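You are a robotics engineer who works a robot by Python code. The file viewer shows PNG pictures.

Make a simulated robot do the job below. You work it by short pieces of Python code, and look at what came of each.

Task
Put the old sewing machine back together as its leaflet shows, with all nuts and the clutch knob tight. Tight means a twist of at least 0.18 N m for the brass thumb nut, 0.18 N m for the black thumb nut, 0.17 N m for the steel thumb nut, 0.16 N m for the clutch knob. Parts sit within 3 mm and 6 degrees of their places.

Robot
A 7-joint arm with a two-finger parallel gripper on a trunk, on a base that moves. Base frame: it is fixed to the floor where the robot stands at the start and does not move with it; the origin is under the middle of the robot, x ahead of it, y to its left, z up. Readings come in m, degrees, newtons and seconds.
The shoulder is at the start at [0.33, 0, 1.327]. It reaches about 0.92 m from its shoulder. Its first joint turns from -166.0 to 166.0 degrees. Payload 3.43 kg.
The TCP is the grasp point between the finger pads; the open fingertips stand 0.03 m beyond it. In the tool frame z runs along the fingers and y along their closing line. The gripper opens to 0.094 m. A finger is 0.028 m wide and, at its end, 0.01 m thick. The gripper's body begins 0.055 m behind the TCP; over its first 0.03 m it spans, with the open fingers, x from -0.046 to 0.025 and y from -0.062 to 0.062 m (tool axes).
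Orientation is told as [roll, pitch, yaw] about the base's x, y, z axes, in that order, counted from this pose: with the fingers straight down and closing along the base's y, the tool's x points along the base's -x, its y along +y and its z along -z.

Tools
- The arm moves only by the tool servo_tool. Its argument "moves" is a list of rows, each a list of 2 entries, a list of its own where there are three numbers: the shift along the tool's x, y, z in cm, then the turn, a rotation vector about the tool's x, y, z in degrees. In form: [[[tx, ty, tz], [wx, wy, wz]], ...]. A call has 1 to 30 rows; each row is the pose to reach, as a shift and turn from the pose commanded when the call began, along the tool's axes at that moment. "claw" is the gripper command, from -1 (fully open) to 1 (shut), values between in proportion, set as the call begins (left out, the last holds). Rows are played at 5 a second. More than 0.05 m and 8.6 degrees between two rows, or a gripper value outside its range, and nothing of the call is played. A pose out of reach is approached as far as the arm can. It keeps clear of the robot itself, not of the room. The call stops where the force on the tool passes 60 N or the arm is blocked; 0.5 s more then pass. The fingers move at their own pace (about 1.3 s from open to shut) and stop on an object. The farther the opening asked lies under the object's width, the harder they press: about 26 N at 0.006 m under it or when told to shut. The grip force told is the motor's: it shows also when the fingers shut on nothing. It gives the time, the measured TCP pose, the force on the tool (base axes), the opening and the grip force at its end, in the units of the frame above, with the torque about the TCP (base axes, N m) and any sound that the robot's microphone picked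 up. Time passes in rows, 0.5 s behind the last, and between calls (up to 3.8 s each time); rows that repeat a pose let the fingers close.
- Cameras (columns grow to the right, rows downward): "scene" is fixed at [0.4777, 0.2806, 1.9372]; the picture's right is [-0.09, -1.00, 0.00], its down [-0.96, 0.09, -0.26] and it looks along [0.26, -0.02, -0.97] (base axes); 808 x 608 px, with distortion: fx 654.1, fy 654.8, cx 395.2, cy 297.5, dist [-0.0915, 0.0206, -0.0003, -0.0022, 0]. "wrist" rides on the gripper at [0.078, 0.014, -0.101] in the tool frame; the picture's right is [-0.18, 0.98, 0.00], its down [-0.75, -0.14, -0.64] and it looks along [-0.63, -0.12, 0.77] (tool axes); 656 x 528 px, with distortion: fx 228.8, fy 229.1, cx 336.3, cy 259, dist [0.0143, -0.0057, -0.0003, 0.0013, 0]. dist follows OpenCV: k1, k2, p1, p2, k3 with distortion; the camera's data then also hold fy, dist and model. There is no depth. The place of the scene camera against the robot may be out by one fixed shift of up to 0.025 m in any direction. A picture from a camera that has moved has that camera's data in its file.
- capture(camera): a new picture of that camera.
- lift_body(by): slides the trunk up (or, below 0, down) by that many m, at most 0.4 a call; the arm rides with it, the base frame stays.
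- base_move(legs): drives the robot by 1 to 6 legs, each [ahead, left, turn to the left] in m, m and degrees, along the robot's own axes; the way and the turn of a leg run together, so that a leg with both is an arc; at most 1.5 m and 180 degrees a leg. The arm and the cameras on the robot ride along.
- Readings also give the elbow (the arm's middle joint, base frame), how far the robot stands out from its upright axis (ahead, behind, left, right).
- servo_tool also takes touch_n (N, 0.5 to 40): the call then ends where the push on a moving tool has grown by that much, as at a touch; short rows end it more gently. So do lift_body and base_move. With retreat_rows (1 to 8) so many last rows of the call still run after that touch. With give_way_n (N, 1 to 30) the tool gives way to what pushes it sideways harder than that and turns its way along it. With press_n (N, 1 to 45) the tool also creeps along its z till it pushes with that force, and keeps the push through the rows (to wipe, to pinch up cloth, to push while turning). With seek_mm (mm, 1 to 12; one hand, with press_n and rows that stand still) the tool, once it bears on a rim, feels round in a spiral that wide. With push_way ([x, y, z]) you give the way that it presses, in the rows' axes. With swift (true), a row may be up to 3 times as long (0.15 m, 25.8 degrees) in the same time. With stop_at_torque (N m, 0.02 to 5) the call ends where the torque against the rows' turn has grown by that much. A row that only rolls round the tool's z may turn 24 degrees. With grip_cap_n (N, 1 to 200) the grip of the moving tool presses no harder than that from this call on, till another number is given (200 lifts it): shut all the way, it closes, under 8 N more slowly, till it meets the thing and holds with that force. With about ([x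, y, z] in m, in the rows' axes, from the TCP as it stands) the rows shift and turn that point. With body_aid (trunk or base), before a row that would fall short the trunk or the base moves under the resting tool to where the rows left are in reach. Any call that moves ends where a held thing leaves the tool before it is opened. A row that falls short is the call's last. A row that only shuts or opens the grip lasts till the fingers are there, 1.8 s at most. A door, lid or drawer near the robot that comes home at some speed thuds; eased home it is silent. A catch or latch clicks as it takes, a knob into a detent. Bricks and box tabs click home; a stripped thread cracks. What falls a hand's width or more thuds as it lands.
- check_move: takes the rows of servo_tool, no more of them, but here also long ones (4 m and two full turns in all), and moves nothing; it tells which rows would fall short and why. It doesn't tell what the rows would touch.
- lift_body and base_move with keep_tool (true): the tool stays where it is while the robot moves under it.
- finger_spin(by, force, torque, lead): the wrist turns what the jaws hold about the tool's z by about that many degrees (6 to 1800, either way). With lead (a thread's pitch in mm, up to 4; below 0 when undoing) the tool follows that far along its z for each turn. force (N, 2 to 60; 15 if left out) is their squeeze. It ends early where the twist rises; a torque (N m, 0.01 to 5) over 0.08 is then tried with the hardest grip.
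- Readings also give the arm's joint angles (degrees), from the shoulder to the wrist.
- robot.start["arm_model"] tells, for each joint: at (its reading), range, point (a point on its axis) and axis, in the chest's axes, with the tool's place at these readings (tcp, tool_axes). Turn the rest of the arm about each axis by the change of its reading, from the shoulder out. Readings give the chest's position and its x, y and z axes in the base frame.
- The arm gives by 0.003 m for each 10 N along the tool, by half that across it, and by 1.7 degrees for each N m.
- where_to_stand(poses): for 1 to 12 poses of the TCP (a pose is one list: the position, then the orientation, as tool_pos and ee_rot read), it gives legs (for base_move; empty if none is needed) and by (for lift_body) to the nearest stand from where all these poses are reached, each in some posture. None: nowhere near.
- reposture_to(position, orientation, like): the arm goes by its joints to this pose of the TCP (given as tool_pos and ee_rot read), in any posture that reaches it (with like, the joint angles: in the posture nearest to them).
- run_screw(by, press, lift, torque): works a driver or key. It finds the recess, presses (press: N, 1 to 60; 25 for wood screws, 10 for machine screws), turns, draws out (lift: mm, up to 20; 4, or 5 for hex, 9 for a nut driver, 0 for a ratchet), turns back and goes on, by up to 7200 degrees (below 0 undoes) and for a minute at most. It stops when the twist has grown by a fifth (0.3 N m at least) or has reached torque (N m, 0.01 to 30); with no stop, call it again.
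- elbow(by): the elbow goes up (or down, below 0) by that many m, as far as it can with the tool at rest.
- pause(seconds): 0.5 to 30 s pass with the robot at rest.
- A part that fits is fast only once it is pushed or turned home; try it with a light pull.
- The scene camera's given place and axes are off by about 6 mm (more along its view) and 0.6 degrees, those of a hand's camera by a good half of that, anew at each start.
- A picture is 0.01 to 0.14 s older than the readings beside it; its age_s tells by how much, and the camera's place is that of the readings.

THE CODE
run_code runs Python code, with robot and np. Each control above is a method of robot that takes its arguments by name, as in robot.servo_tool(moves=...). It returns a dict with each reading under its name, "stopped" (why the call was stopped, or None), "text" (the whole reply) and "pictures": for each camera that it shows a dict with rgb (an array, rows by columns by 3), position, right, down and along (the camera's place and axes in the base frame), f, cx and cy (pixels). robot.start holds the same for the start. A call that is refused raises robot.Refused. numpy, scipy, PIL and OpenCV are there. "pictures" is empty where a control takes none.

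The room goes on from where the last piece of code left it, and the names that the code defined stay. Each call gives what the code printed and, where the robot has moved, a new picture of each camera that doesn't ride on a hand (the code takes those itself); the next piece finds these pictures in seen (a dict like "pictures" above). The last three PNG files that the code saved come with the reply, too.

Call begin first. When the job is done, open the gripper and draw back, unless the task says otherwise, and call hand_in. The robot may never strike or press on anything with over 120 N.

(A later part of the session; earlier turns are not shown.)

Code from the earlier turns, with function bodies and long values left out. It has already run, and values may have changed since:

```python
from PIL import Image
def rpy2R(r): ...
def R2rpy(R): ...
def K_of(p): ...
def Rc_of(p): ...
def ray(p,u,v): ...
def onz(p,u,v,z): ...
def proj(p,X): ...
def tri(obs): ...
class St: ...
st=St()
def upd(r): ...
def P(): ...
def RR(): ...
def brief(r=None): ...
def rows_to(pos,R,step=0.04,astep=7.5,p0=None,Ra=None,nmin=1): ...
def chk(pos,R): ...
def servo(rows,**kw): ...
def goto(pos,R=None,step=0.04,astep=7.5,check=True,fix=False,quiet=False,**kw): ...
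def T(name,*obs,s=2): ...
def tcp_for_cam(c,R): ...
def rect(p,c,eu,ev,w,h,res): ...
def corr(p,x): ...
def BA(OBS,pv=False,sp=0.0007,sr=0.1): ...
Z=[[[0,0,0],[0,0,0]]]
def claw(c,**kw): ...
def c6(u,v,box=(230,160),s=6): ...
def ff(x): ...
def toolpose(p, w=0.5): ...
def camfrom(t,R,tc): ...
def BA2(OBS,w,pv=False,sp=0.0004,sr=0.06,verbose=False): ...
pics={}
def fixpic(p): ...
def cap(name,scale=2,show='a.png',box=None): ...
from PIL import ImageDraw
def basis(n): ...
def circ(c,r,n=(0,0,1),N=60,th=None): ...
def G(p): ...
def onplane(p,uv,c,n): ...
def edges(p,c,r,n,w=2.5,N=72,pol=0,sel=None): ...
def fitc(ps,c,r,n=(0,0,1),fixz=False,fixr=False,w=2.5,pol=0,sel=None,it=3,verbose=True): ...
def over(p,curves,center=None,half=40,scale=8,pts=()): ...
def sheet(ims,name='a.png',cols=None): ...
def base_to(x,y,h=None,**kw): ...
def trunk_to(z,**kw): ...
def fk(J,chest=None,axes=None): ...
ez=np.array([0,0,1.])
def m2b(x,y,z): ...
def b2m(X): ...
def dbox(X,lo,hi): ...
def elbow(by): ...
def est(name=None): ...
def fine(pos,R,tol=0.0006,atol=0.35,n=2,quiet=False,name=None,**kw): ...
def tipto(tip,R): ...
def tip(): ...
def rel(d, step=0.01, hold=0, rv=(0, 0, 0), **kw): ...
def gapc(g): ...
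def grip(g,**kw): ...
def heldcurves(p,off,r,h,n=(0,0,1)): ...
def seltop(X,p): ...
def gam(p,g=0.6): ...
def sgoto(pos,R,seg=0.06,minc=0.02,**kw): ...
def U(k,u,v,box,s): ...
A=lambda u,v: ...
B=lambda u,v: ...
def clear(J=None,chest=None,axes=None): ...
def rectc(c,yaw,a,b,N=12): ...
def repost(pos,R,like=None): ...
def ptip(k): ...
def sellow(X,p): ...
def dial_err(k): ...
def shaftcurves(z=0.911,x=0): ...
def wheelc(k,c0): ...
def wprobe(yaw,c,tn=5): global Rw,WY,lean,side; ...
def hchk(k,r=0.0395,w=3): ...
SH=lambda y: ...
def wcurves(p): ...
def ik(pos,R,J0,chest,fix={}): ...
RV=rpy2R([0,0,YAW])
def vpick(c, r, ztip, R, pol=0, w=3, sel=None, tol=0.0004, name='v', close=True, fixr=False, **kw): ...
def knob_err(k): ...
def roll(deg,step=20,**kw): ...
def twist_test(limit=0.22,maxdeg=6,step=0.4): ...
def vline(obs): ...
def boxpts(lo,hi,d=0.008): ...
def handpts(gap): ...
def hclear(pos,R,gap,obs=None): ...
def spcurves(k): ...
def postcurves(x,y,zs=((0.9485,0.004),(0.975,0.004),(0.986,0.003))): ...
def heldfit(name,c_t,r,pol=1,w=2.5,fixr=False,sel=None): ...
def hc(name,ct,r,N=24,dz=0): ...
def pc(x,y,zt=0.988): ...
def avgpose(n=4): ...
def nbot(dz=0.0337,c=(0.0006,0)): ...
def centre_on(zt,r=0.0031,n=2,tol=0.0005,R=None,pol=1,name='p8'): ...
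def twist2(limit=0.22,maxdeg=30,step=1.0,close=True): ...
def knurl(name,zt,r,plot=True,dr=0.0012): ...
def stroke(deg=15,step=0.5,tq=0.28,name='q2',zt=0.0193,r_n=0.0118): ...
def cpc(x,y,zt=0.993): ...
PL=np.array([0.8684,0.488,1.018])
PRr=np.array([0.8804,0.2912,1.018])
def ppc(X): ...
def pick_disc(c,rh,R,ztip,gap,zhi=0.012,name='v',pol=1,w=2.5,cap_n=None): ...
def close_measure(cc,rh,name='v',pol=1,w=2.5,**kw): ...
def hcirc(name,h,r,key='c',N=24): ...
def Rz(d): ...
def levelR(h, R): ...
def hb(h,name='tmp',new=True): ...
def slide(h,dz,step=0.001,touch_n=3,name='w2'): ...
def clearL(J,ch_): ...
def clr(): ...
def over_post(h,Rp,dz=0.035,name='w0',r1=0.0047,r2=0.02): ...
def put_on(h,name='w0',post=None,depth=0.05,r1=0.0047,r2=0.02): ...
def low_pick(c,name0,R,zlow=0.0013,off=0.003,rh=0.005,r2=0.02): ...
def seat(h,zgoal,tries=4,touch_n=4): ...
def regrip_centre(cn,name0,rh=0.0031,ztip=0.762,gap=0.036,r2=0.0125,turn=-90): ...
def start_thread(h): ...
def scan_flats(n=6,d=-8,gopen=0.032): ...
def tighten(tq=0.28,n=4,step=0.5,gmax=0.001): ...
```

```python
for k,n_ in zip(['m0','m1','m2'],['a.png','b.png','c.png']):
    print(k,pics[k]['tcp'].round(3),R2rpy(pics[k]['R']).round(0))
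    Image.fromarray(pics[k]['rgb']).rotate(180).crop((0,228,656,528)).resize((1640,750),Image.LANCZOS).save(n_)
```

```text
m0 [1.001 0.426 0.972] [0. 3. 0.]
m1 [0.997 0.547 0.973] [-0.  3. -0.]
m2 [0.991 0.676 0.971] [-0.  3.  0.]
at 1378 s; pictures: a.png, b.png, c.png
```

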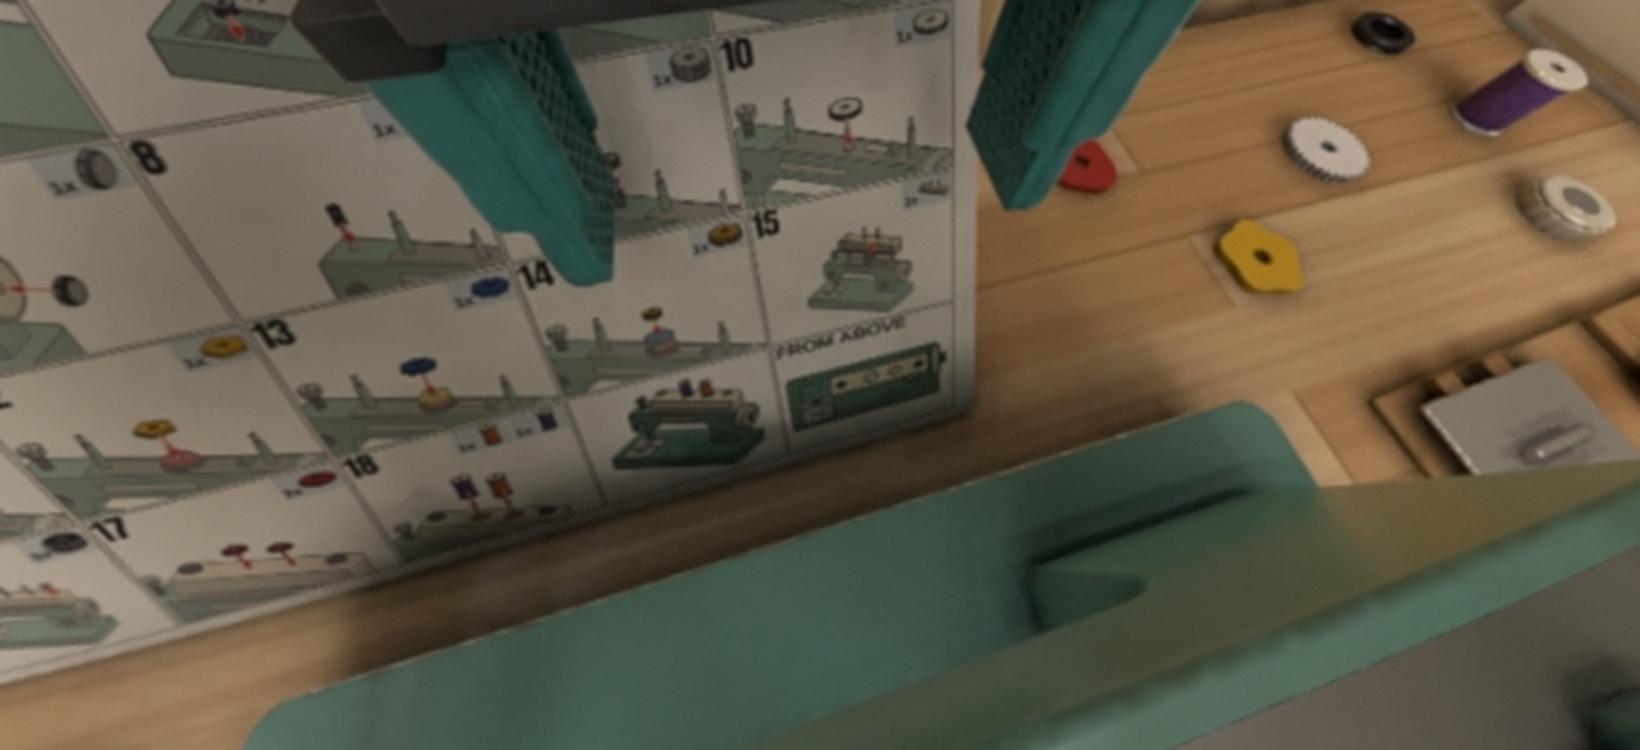

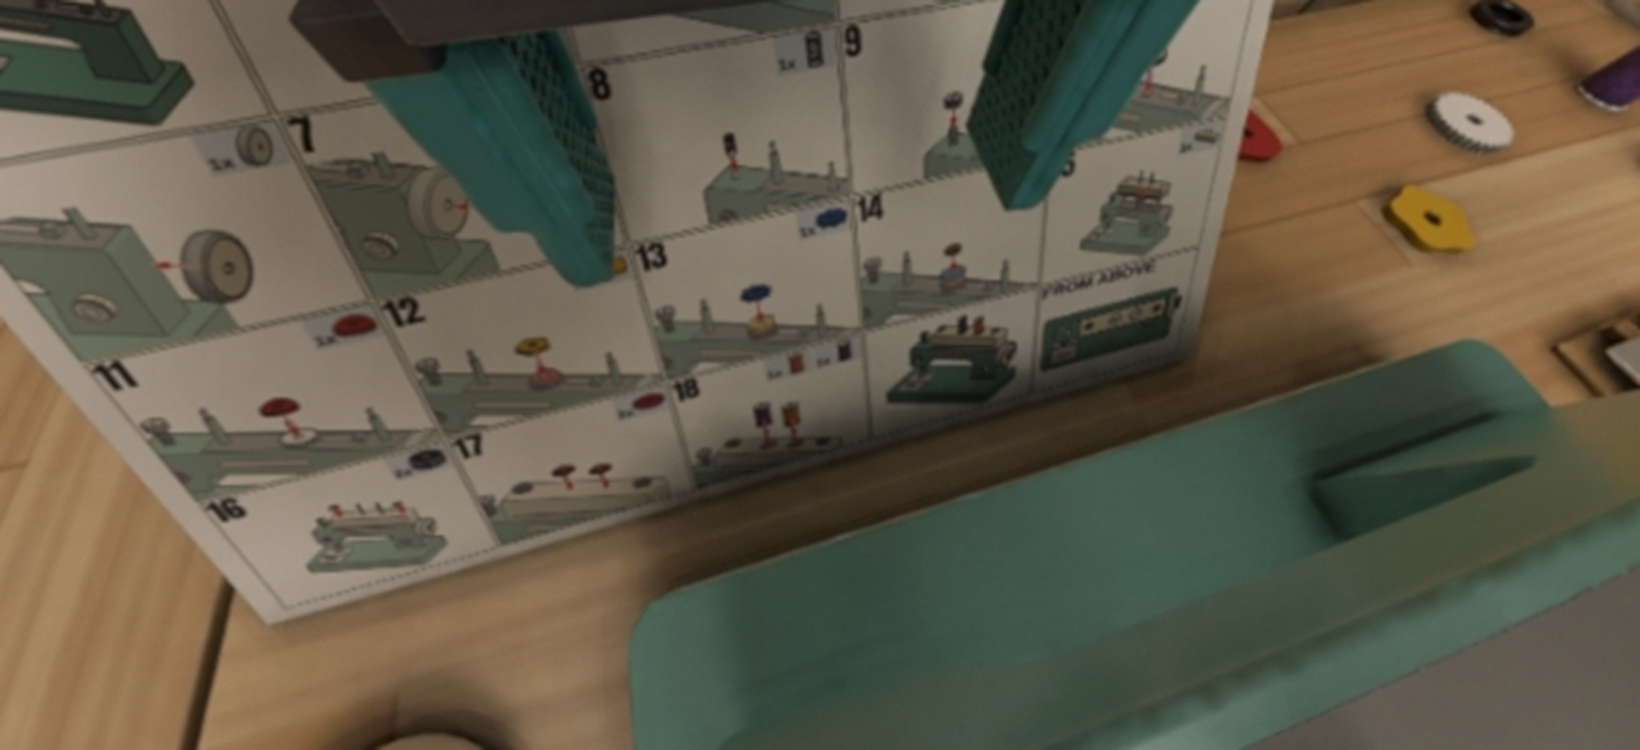

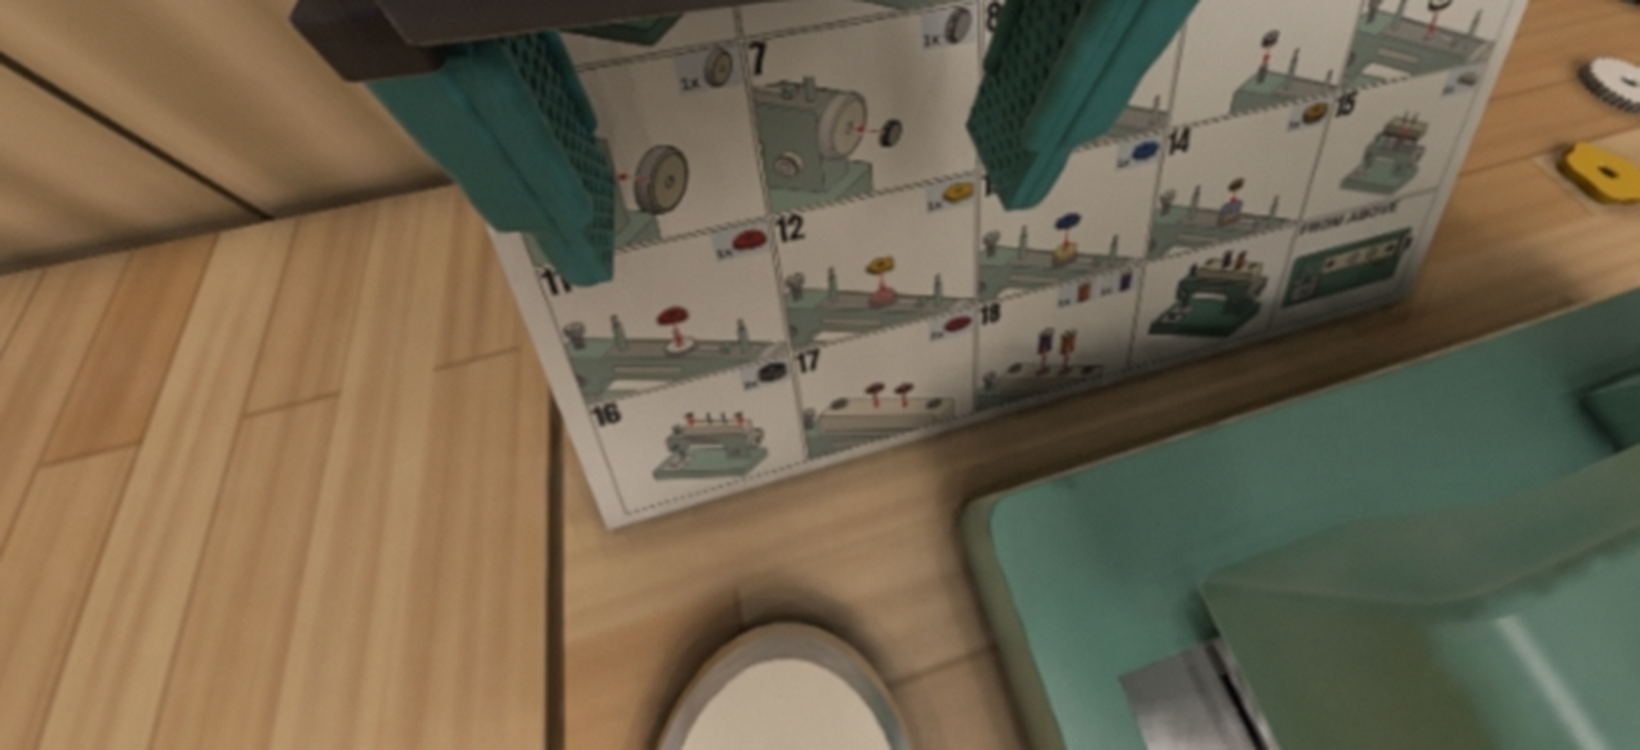

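```python
sgoto([0.82,0.33,1.11],RV)
base_to(0.19,0.005)
cmid=np.array([1.0196,-0.1816,0.819])
views=[('u0',[0.97,-0.18,0.99],RV),('u1',[1.03,-0.175,0.97],RV),('u2',[1.06,-0.13,0.97],rpy2R([0,-15,3.5])),('u3',[0.98,-0.20,0.96],rpy2R([0,-25,3.5]))]
for k,X,R in views:
    sgoto(X,R); est(k)
sheet([Image.fromarray(pics[k]['rgb']).crop((100,0,556,330)).resize((912,660),Image.LANCZOS) for k in ['u0','u1','u2','u3']],cols=2)
```

```text
t=1380.4 pos=[0.8199, 0.3286, 1.1112] rot=[-0.5, 0.4, 3.5] F=[0.2, 0.4, 0.7] M=[0.01, 0.02, 0.0] gap=0.094 grip=0.0 J=[-60.1, 78.9, 90.7, 119.5, -80.5, -94.7, -62.7] elb=[0.6764, 0.6268, 1.2922] | joints allow a turn about the tool's z of: [70.0, -110.0]
{'mach': 0.175, 'leaf': 0.224, 'back': 0.232, 'right': 0.617, 'table': 0.43}
t=1382.9 pos=[0.8757, 0.006, 1.1092] rot=[-0.5, 0.4, 3.5] F=[0.0, 0.1, -0.5] M=[0.0, 0.02, -0.04] gap=0.094 grip=0.0 J=[-60.1, 78.8, 90.7, 119.5, -80.5, -94.7, -62.5] elb=[0.7323, 0.3028, 1.2937]
[0.1876, 0.003, 0.1] [0.5184, 0.0052, 1.3655] [0.792, 0.45, 0.372, 0.323]
t=1387.8 pos=[0.9719, -0.1816, 0.9893] rot=[0.0, -0.1, 3.5] F=[0.5, -0.9, 0.1] M=[-0.01, 0.0, 0.01] gap=0.094 grip=0.0 J=[-25.8, 68.9, 92.8, 87.2, -68.9, -86.3, -66.1] elb=[0.8463, 0.1231, 1.229] | joints allow a turn about the tool's z of: [240.0, -130.0]
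{'mach': 0.19, 'leaf': 0.267, 'back': 0.113, 'right': 0.098, 'table': 0.311}
t=1389.1 pos=[1.0315, -0.1739, 0.9696] rot=[0.1, 0.0, 3.5] F=[-0.2, 0.4, 0.4] M=[0.0, -0.01, 0.02] gap=0.094 grip=0.2 J=[-21.6, 68.4, 90.7, 72.1, -69.6, -82.9, -55.4] elb=[0.8519, 0.0969, 1.2255] | joints allow a turn about the tool's z of: [230.0, -120.0]
{'mach': 0.204, 'leaf': 0.279, 'back': 0.058, 'right': 0.097, 'table': 0.29}
t=1390.0 pos=[1.0595, -0.1317, 0.9694] rot=[-0.6, -14.9, 3.6] F=[0.8, 0.2, 0.6] M=[-0.02, -0.01, 0.02] gap=0.094 grip=0.1 J=[-29.6, 70.0, 94.7, 81.7, -58.0, -74.5, -60.1] elb=[0.8389, 0.1458, 1.2362] | joints allow a turn about the tool's z of: [240.0, -150.0]
{'mach': 0.183, 'leaf': 0.254, 'back': 0.079, 'right': 0.143, 'table': 0.285}
t=1391.6 pos=[0.9799, -0.1997, 0.961] rot=[-0.1, -25.0, 3.5] F=[-0.1, 0.1, -1.1] M=[-0.03, -0.02, 0.0] gap=0.094 grip=0.0 J=[-24.7, 67.6, 99.3, 98.6, -41.5, -81.2, -83.4] elb=[0.8434, 0.1137, 1.2197] | joints allow a turn about the tool's z of: [290.0, -140.0]
{'mach': 0.186, 'leaf': 0.267, 'back': 0.192, 'right': 0.082, 'table': 0.268}
at 1392 s; pictures: scene, a.png
```

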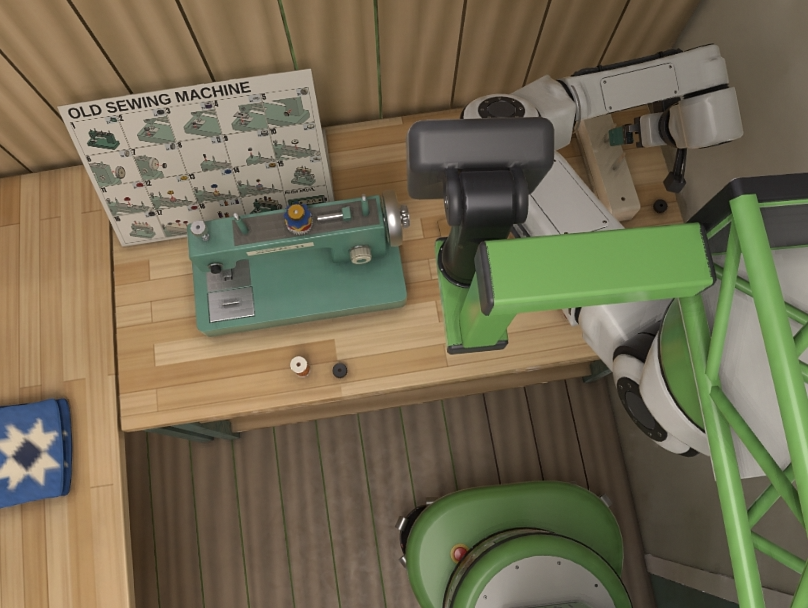

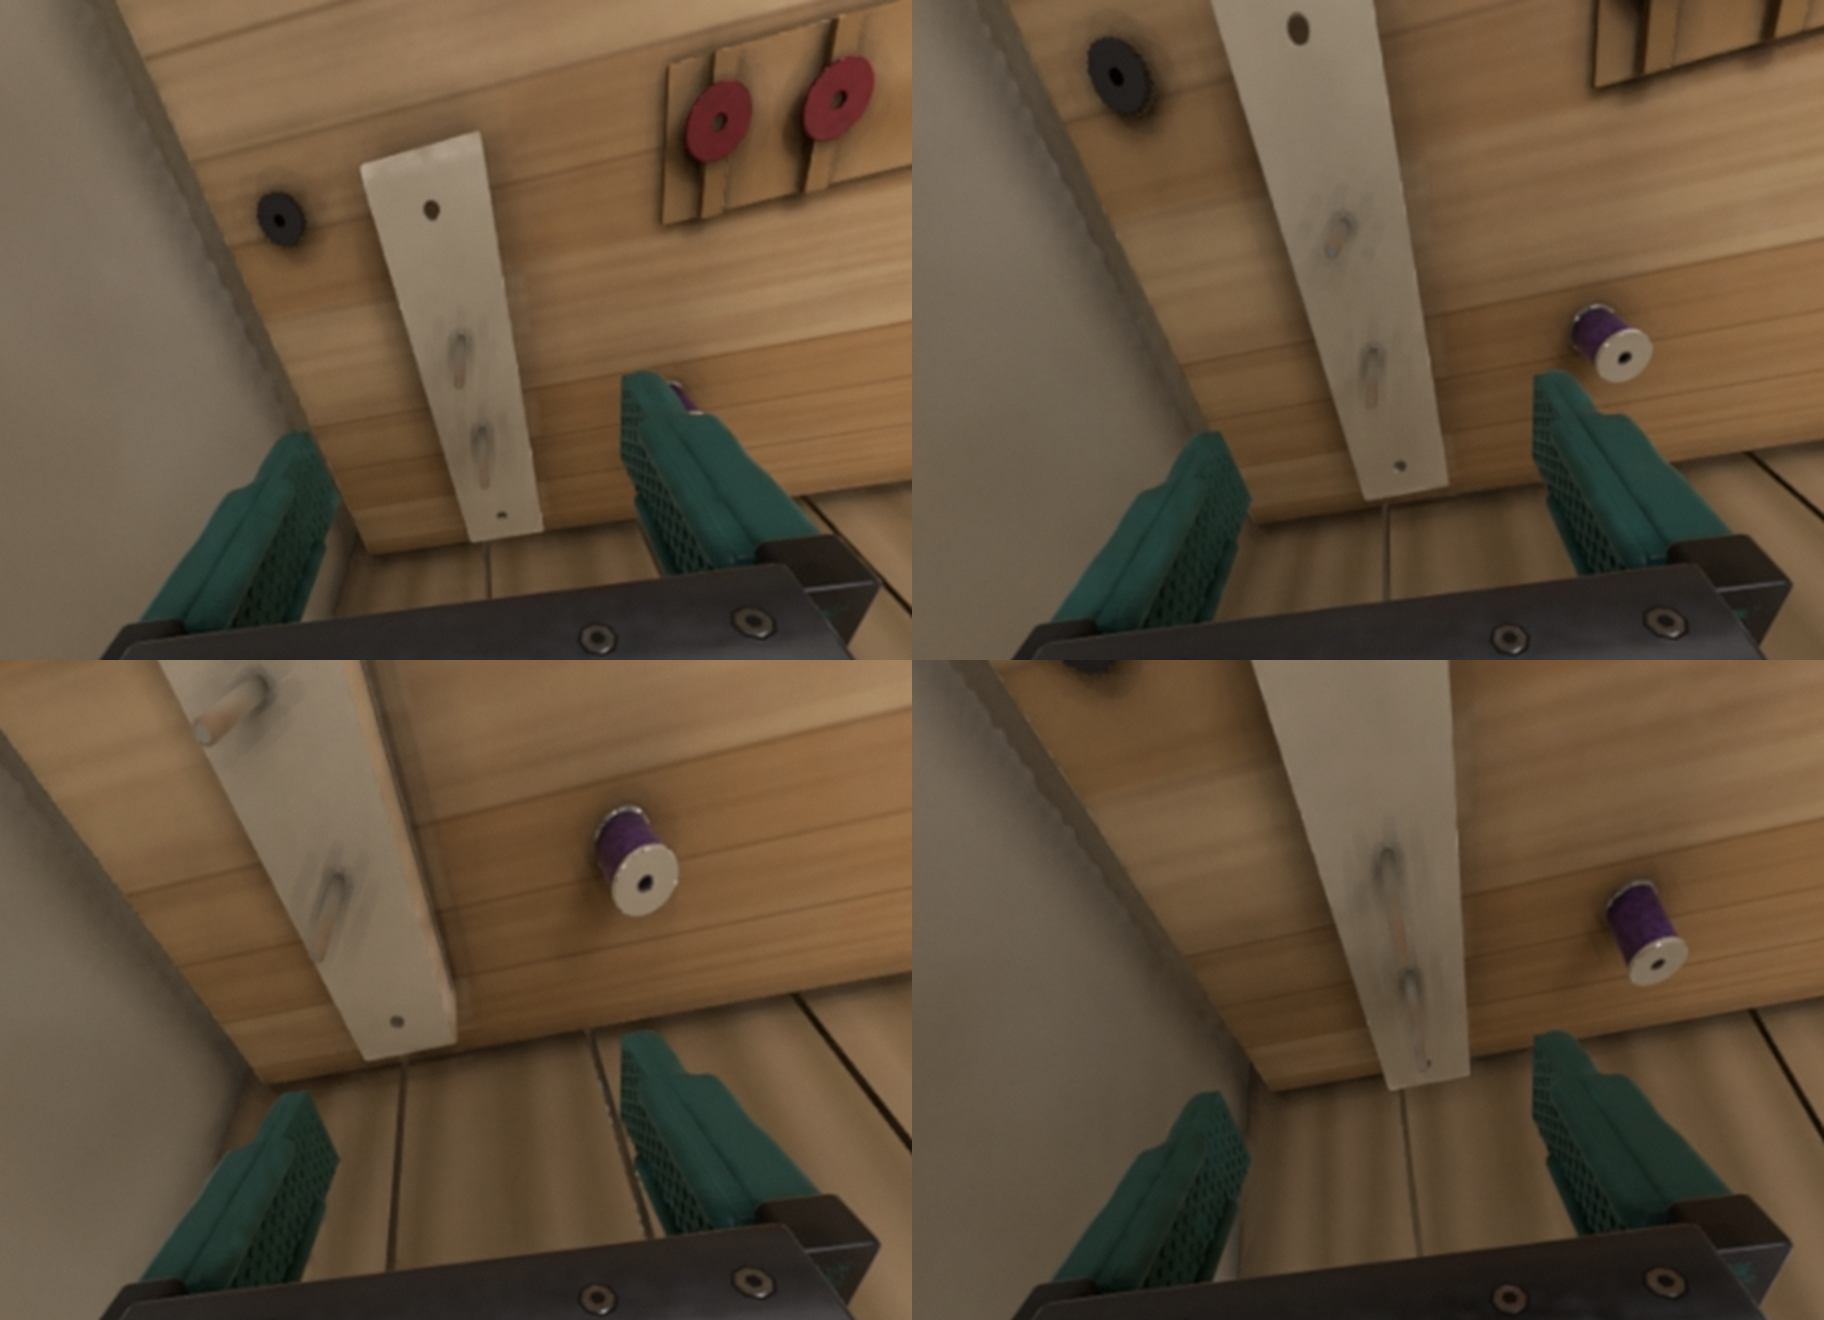

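```python
Rq=rpy2R([0,-5,-86.5])
sgoto([0.97,-0.16,0.98],Rq); sgoto([0.97,-0.15,0.95],Rq); est('u4')
sgoto([1.03,-0.15,0.95],Rq); est('u5'); print(clr())
sheet([Image.fromarray(pics[k]['rgb']).crop((28,40,628,300)).resize((1800,780),Image.LANCZOS) for k in ['u4','u5']],cols=1)
```

```text
t=1397.0 pos=[0.9686, -0.1594, 0.9796] rot=[-0.2, -4.5, -86.3] F=[0.3, -0.2, -0.2] M=[-0.01, -0.01, 0.01] gap=0.094 grip=0.0 J=[-28.2, 80.7, 108.6, 89.0, -82.7, -67.4, 23.3] elb=[0.8573, 0.1465, 1.295] | joints allow a turn about the tool's z of: [150.0, -200.0]
{'mach': 0.229, 'leaf': 0.284, 'back': 0.112, 'right': 0.133, 'table': 0.3}
t=1397.7 pos=[0.9702, -0.1509, 0.9496] rot=[0.3, -5.3, -86.7] F=[0.1, -0.8, 0.2] M=[0.0, 0.03, -0.02] gap=0.094 grip=0.0 J=[-29.4, 77.7, 110.1, 87.2, -80.0, -64.9, 25.5] elb=[0.8484, 0.1493, 1.2729] | joints allow a turn about the tool's z of: [140.0, -230.0]
{'mach': 0.208, 'leaf': 0.266, 'back': 0.113, 'right': 0.144, 'table': 0.269}
t=1398.6 pos=[1.0291, -0.1498, 0.9488] rot=[-0.3, -5.0, -86.4] F=[0.0, -0.8, 0.3] M=[0.05, 0.01, -0.01] gap=0.094 grip=0.0 J=[-25.0, 76.7, 107.2, 73.1, -85.0, -66.2, 36.2] elb=[0.8572, 0.127, 1.2668] | joints allow a turn about the tool's z of: [130.0, -210.0]
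{'mach': 0.218, 'leaf': 0.273, 'back': 0.058, 'right': 0.139, 'table': 0.27}
{'mach': 0.218, 'leaf': 0.273, 'back': 0.058, 'right': 0.139, 'table': 0.27, 'leafW': 0.298}
at 1399 s; pictures: scene, a.png
```

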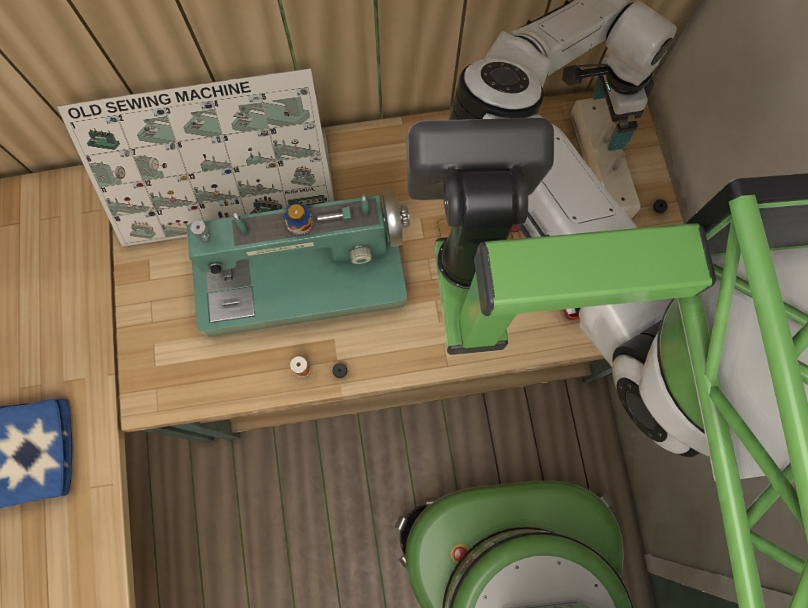

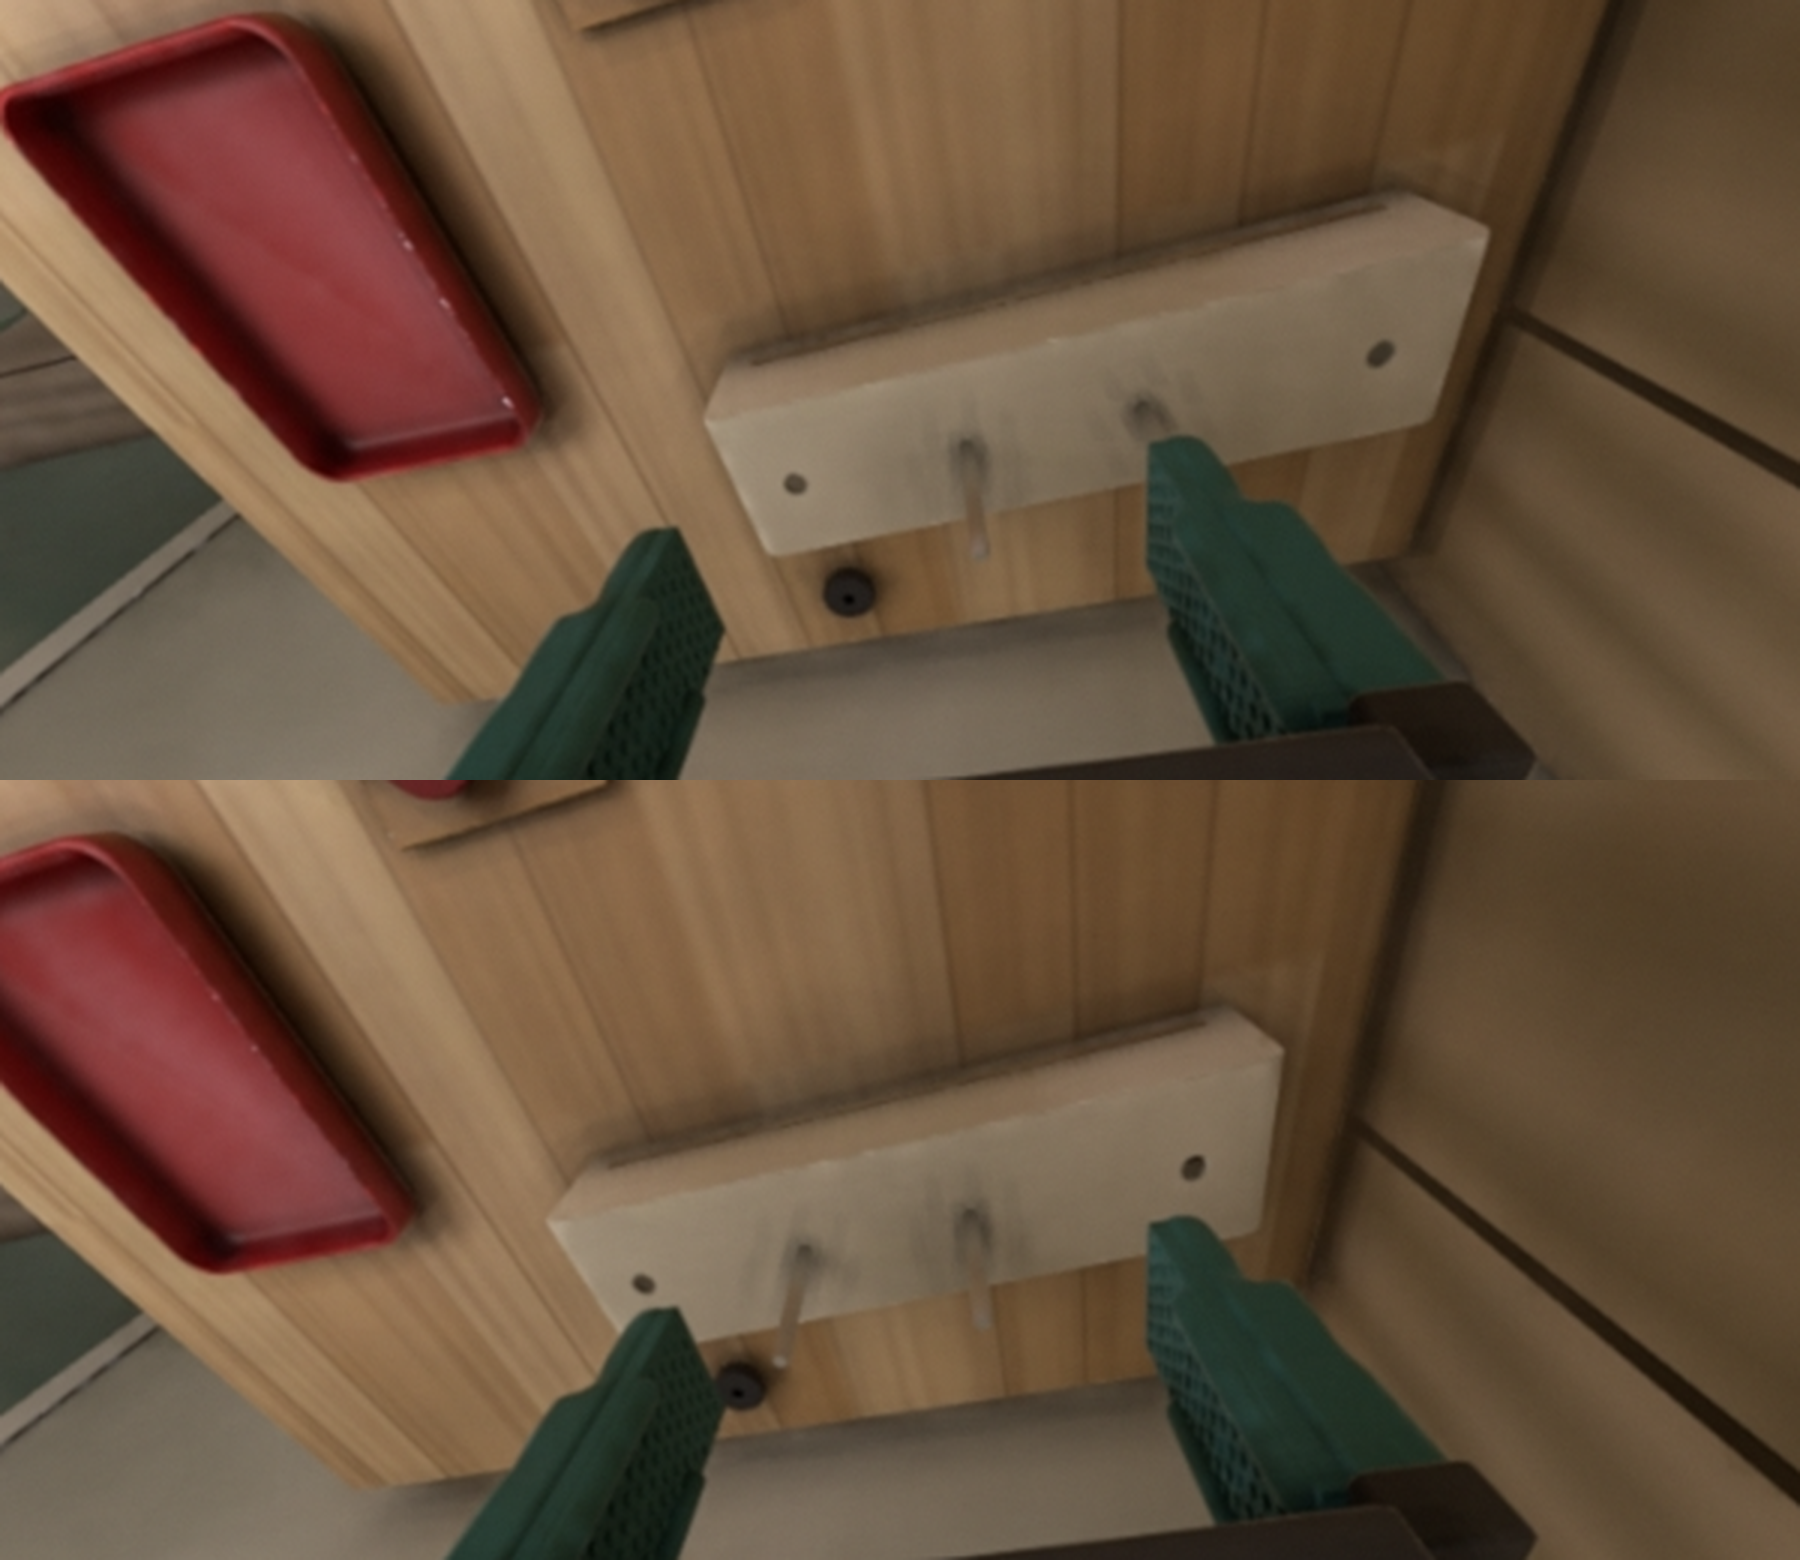

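```python
def px(k,u,v):
    # sheet coordinates -> picture pixels
    if k in('u4','u5'):
        if k=='u5': v-=780
        return (k,28+(u+.5)/3-.5,40+(v+.5)/3-.5)
    i=int(k[1]); u-=912*(i%2); v-=660*(i//2); return (k,100+(u+.5)/2-.5,(v+.5)/2-.5)
def TT(name,*obs):
    o=[px(*a) for a in obs]; X,e=tri([(pics[k],u,v) for k,u,v in o]); print(name,X.round(4),np.round(e,1).tolist()); return X
hN=TT('holeN',('u0',432,210),('u1',1298,29),('u4',795,484),('u5',643,1284))
hF=TT('holeF',('u0',502,515),('u1',1400,466),('u2',397,1021),('u4',1380,353),('u5',1193,1167))
hN,rN=fitc(['u0','u1','u4','u5'],hN,0.004,pol=1,w=1.5)
hF,rF=fitc(['u1','u2','u4','u5'],hF,0.004,pol=1,w=1.5)
pN=TT('pinN top',('u0',459,384),('u1',1333,254),('u2',203,735),('u4',980,551),('u5',780,1362))
pF=TT('pinF top',('u0',484,484),('u1',1371,404),('u2',320,957),('u5',983,1324))
cNL=TT('corner near-left',('u0',480,131),('u4',708,422),('u5',550,1222))
cNR=TT('corner near-right',('u0',361,165),('u4',770,556))
cFL=TT('corner far-left',('u0',543,531),('u1',1448,486),('u2',457,1043),('u3',1469,1075),('u4',1488,234),('u5',1282,1050))
cFR=TT('corner far-right',('u0',471,542),('u1',1366,500),('u2',366,1060),('u3',1390,1090),('u4',1432,420),('u5',1259,1233))
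a=(hF-hN); L=np.linalg.norm(a[:2]); a=np.array([a[0],a[1],0])/L; bb=np.cross(ez,a); print('L',L,'yaw',np.degrees(np.arctan2(a[1],a[0])))
for n_,X in dict(pN=pN,pF=pF,cNL=cNL,cNR=cNR,cFL=cFL,cFR=cFR).items(): print(n_,round((X-hN)@a*1000,1),round((X-hN)@bb*1000,1),X[2].round(4))
print('posts',np.linalg.norm((PL-PRr)[:2]))
```

```text
holeN [ 0.9229 -0.1923  0.818 ] [[0.5, -0.1], [-0.5, 0.3], [-0.2, 0.0], [0.2, 0.1]]
holeF [ 1.1197 -0.1738  0.817 ] [[0.3, -0.1], [-0.3, -0.2], [0.7, 0.1], [-1.0, 0.8], [0.8, 0.0]]
c [ 0.9229 -0.1921  0.818 ] dia 7.97 med res 0.2 [72, 72, 72, 72]
c [ 1.1185 -0.1733  0.8189] dia 7.43 med res 0.36 [72, 72, 55, 72]
pinN top [ 0.9857 -0.1864  0.8809] [[0.6, 0.4], [-1.1, -0.9], [1.3, -1.0], [-0.1, 1.3], [0.7, -0.6]]
pinF top [ 1.0449 -0.1808  0.8806] [[0.6, 0.6], [-0.5, 0.1], [-1.1, -0.9], [0.0, -0.6]]
corner near-left [ 0.8976 -0.167   0.8128] [[-0.8, 1.4], [-0.9, -0.6], [-0.2, -0.1]]
corner near-right [ 0.903  -0.2238  0.8143] [[-0.5, 1.4], [-0.9, -0.5]]
corner far-left [ 1.1412 -0.1429  0.8151] [[0.3, -0.3], [0.0, -0.0], [0.0, 0.1], [0.1, -0.3], [-0.2, 0.2], [0.7, 0.9]]
corner far-right [ 1.1458 -0.2005  0.8161] [[0.5, 0.1], [-0.7, 0.3], [0.5, 0.7], [-0.1, -0.1], [-1.3, 0.6], [-0.2, -0.8]]
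L 0.19646987943296385 yaw 5.486506588229584
pN 63.1 -0.3 0.8809
pF 122.5 -0.4 0.8806
cNL -22.8 27.4 0.8128
cNR -22.9 -29.6 0.8143
cFL 222.0 28.1 0.8151
cFR 221.0 -29.6 0.8161
posts 0.19716551422599235
at 1399 s; pictures: none, as the robot has not moved
```

```python
hN=np.array([0.9229,-0.1922,0.818]); ca=np.array([np.cos(np.radians(5.45)),np.sin(np.radians(5.45)),0]); cbb=np.cross(ez,ca); hF=hN+0.197*ca
Rc=rpy2R([0,0,5.45]); gp=hN+0.087*ca
sgoto([0.99,-0.17,0.98],Rc); elbow(0.04)
fine([gp[0],gp[1],0.93],Rc,n=0)
rel([0,0,-0.07],step=0.01,touch_n=4); est('u6'); print(pics['u6']['tcp'].round(4),R2rpy(pics['u6']['R']),clr())
def covcurves(hN,ca,up=ez):
    cb_=np.cross(up,ca); t=np.linspace(-0.0238,0.2208,50)
    return [circ(hN,0.004,n=up,N=16),np.vstack([hN+np.outer(t,ca)+s*0.0295*cb_ for s in(-1,1)]),np.vstack([hN+ca*d+np.outer(np.linspace(0,0.063,8),up) for d in(0.0631,0.1225)]),circ(hN+0.197*ca,0.004,n=up,N=16)]
def full(name,curves,scale=2,box=(130,0,530,330)):
    p=pics[name]; im=Image.fromarray(p['rgb']).crop(box).resize(((box[2]-box[0])*scale,(box[3]-box[1])*scale),Image.BICUBIC); d=ImageDraw.Draw(im)
    for k,C in enumerate(curves):
        for u,v in (np.atleast_2d(proj(p,C))-box[:2]+.5)*scale: d.ellipse((u-1,v-1,u+1,v+1),fill=['red','cyan','yellow','magenta','lime'][k%5])
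    return im
full('u6',covcurves(hN,ca),scale=3).save('a.png')
```

```text
t=1403.6 pos=[0.9906, -0.1713, 0.9809] rot=[-0.1, -0.5, 5.3] F=[-0.5, -0.6, 0.8] M=[0.0, -0.02, -0.01] gap=0.094 grip=0.1 J=[-23.8, 79.2, 105.4, 82.9, -80.3, -73.3, -67.3] elb=[0.8669, 0.1201, 1.2838] | joints allow a turn about the tool's z of: [240.0, -130.0]
{'mach': 0.237, 'leaf': 0.297, 'back': 0.094, 'right': 0.107, 'table': 0.301}
t=1404.5 pos=[0.9903, -0.1715, 0.9806] rot=[0.0, -0.4, 5.2] F=[0.3, -0.1, -0.3] M=[0.0, -0.01, -0.02] gap=0.094 grip=0.0 J=[-21.2, 85.4, 113.8, 82.5, -88.0, -65.6, -67.9] elb=[0.8769, 0.1088, 1.3228]
{'mach': 0.273, 'leaf': 0.323, 'back': 0.094, 'right': 0.107, 'table': 0.299}
fine: err mm [-1.04  0.98 -0.98] deg [ 0.03  0.16 -0.19] J [-16.8, 80.0, 115.1, 71.8, -87.9, -63.3, -62.8] F [-0.3, 0.3, -0.7] {'mach': 0.259, 'leaf': 0.317, 'back': 0.077, 'right': 0.091, 'table': 0.25}
t=1408.5 pos=[1.0086, -0.1828, 0.8602] rot=[0.0, 0.2, 5.1] F=[0.4, -0.4, 0.3] M=[0.0, 0.0, 0.01] gap=0.094 grip=0.1 J=[-13.9, 72.6, 116.8, 62.2, -85.8, -58.7, -58.7] elb=[0.8656, 0.0586, 1.2365] | joints allow a turn about the tool's z of: [230.0, -110.0]
[ 1.0091 -0.1824  0.8593] [0.018  0.1866 5.145 ] {'mach': 0.227, 'leaf': 0.306, 'back': 0.079, 'right': 0.089, 'table': 0.181, 'leafW': 0.331}
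at 1409 s; pictures: scene, a.png
```

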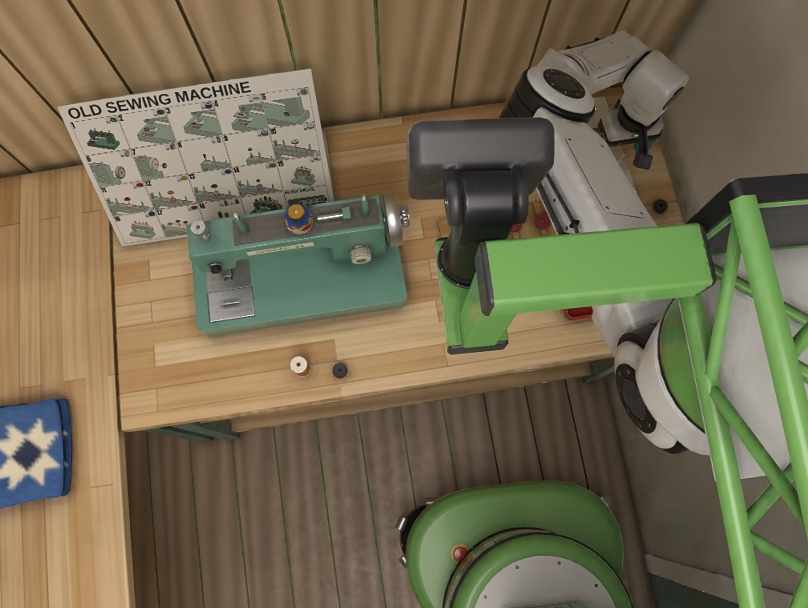

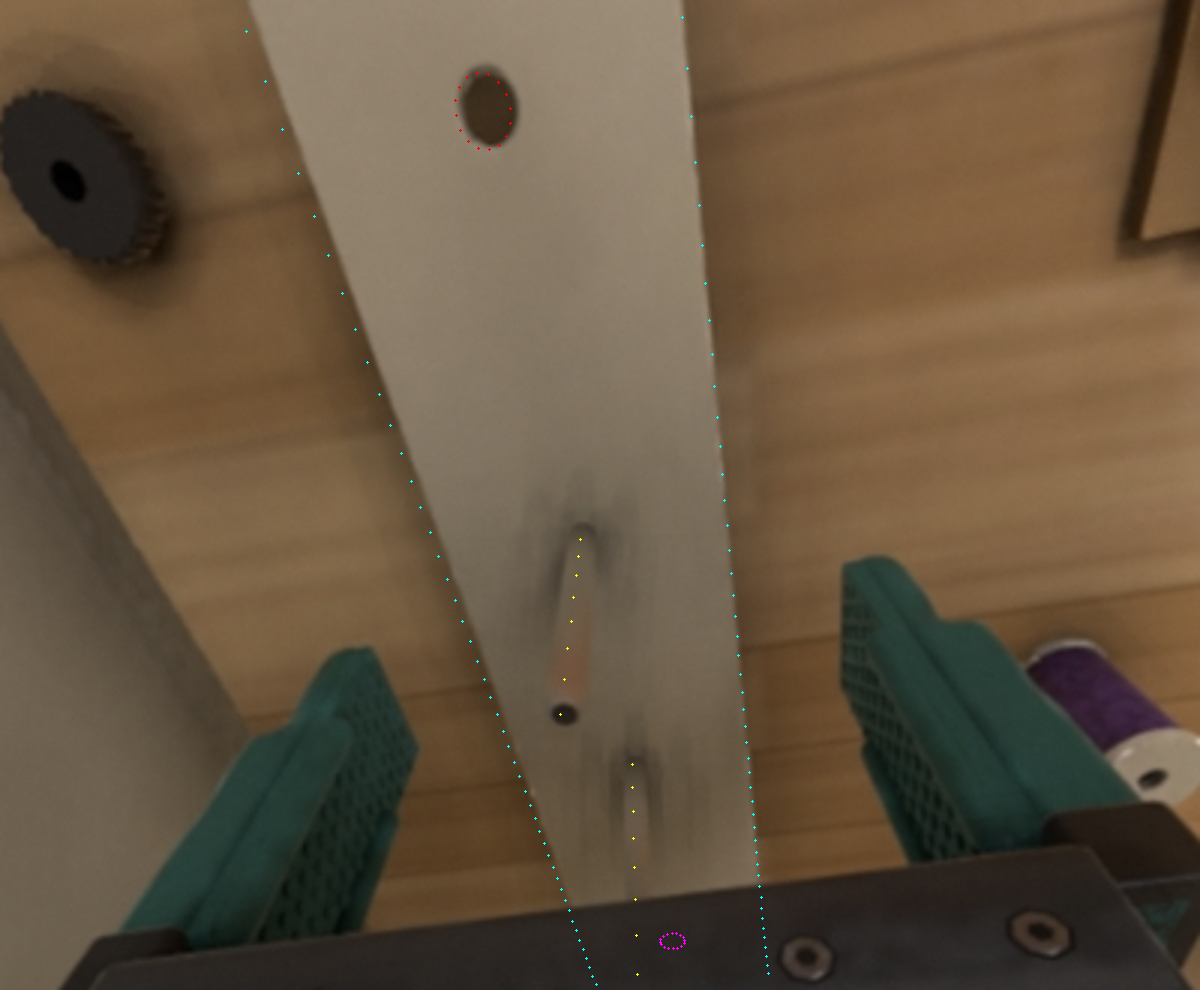

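```python
rel([0,-0.0008,-0.0278],step=0.002,hold=2,touch_n=3)
r=servo(Z*3,claw=1); brief(r); est('u7'); p=pics['u7']; print(p['tcp'].round(4),R2rpy(p['R']))
hN1,r_h=fitc(['u7'],hN,0.004,pol=1,fixz=True,w=5)
rel([0,0,0.03],step=0.005,hold=3); est('u8'); p8=pics['u8']
cov={'hN':p['R'].T@(hN1-p['tcp']),'a':p['R'].T@ca,'n':p['R'].T@ez}; print(cov)
def covnow(name):
    q=pics[name]; return q['tcp']+q['R']@cov['hN'],q['R']@cov['a'],q['R']@cov['n']
sheet([full(k,covcurves(*covnow(k)),scale=2) for k in ['u7','u8']])
```

```text
t=1411.9 pos=[1.0083, -0.1837, 0.8305] rot=[0.0, 0.3, 5.1] F=[-0.8, -0.1, 0.1] M=[0.02, 0.04, -0.02] gap=0.094 grip=0.0 J=[-12.4, 69.2, 116.4, 57.4, -85.0, -57.2, -56.4] elb=[0.8589, 0.0482, 1.2201] | mean force: [-0.18, -0.3, 0.49] | joints allow a turn about the tool's z of: [220.0, -110.0]
t=1413.5 pos=[1.0086, -0.1838, 0.8309] rot=[0.0, 0.2, 5.5] F=[-0.1, 0.1, 1.3] M=[-0.14, 0.37, -0.1] gap=0.0579 grip=25.6 J=[-12.4, 69.1, 116.2, 57.2, -85.0, -57.4, -56.5] elb=[0.856, 0.0477, 1.2185] | mean force: [-0.42, 0.08, 0.37] | joints allow a turn about the tool's z of: [220.0, -110.0]
[ 1.0094 -0.1843  0.8311] [-0.0235  0.2278  5.4961]
c [ 0.9229 -0.192   0.818 ] dia 7.32 med res 0.03 [72]
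t=1415.4 pos=[1.009, -0.1852, 0.8619] rot=[0.0, 0.3, 5.5] F=[-0.7, -0.8, -4.2] M=[0.04, 0.06, 0.01] gap=0.0579 grip=26.0 J=[-13.9, 72.7, 116.6, 62.4, -85.9, -59.0, -59.1] elb=[0.867, 0.0559, 1.2376] | mean force: [0.09, -0.02, -3.32] | joints allow a turn about the tool's z of: [230.0, -110.0]
{'hN': array([0.0869, 0.0006, 0.0134]), 'a': array([-1.    , -0.0008, -0.004 ]), 'n': array([ 0.004 , -0.0004, -1.    ])}
at 1415 s; pictures: scene, a.png
```

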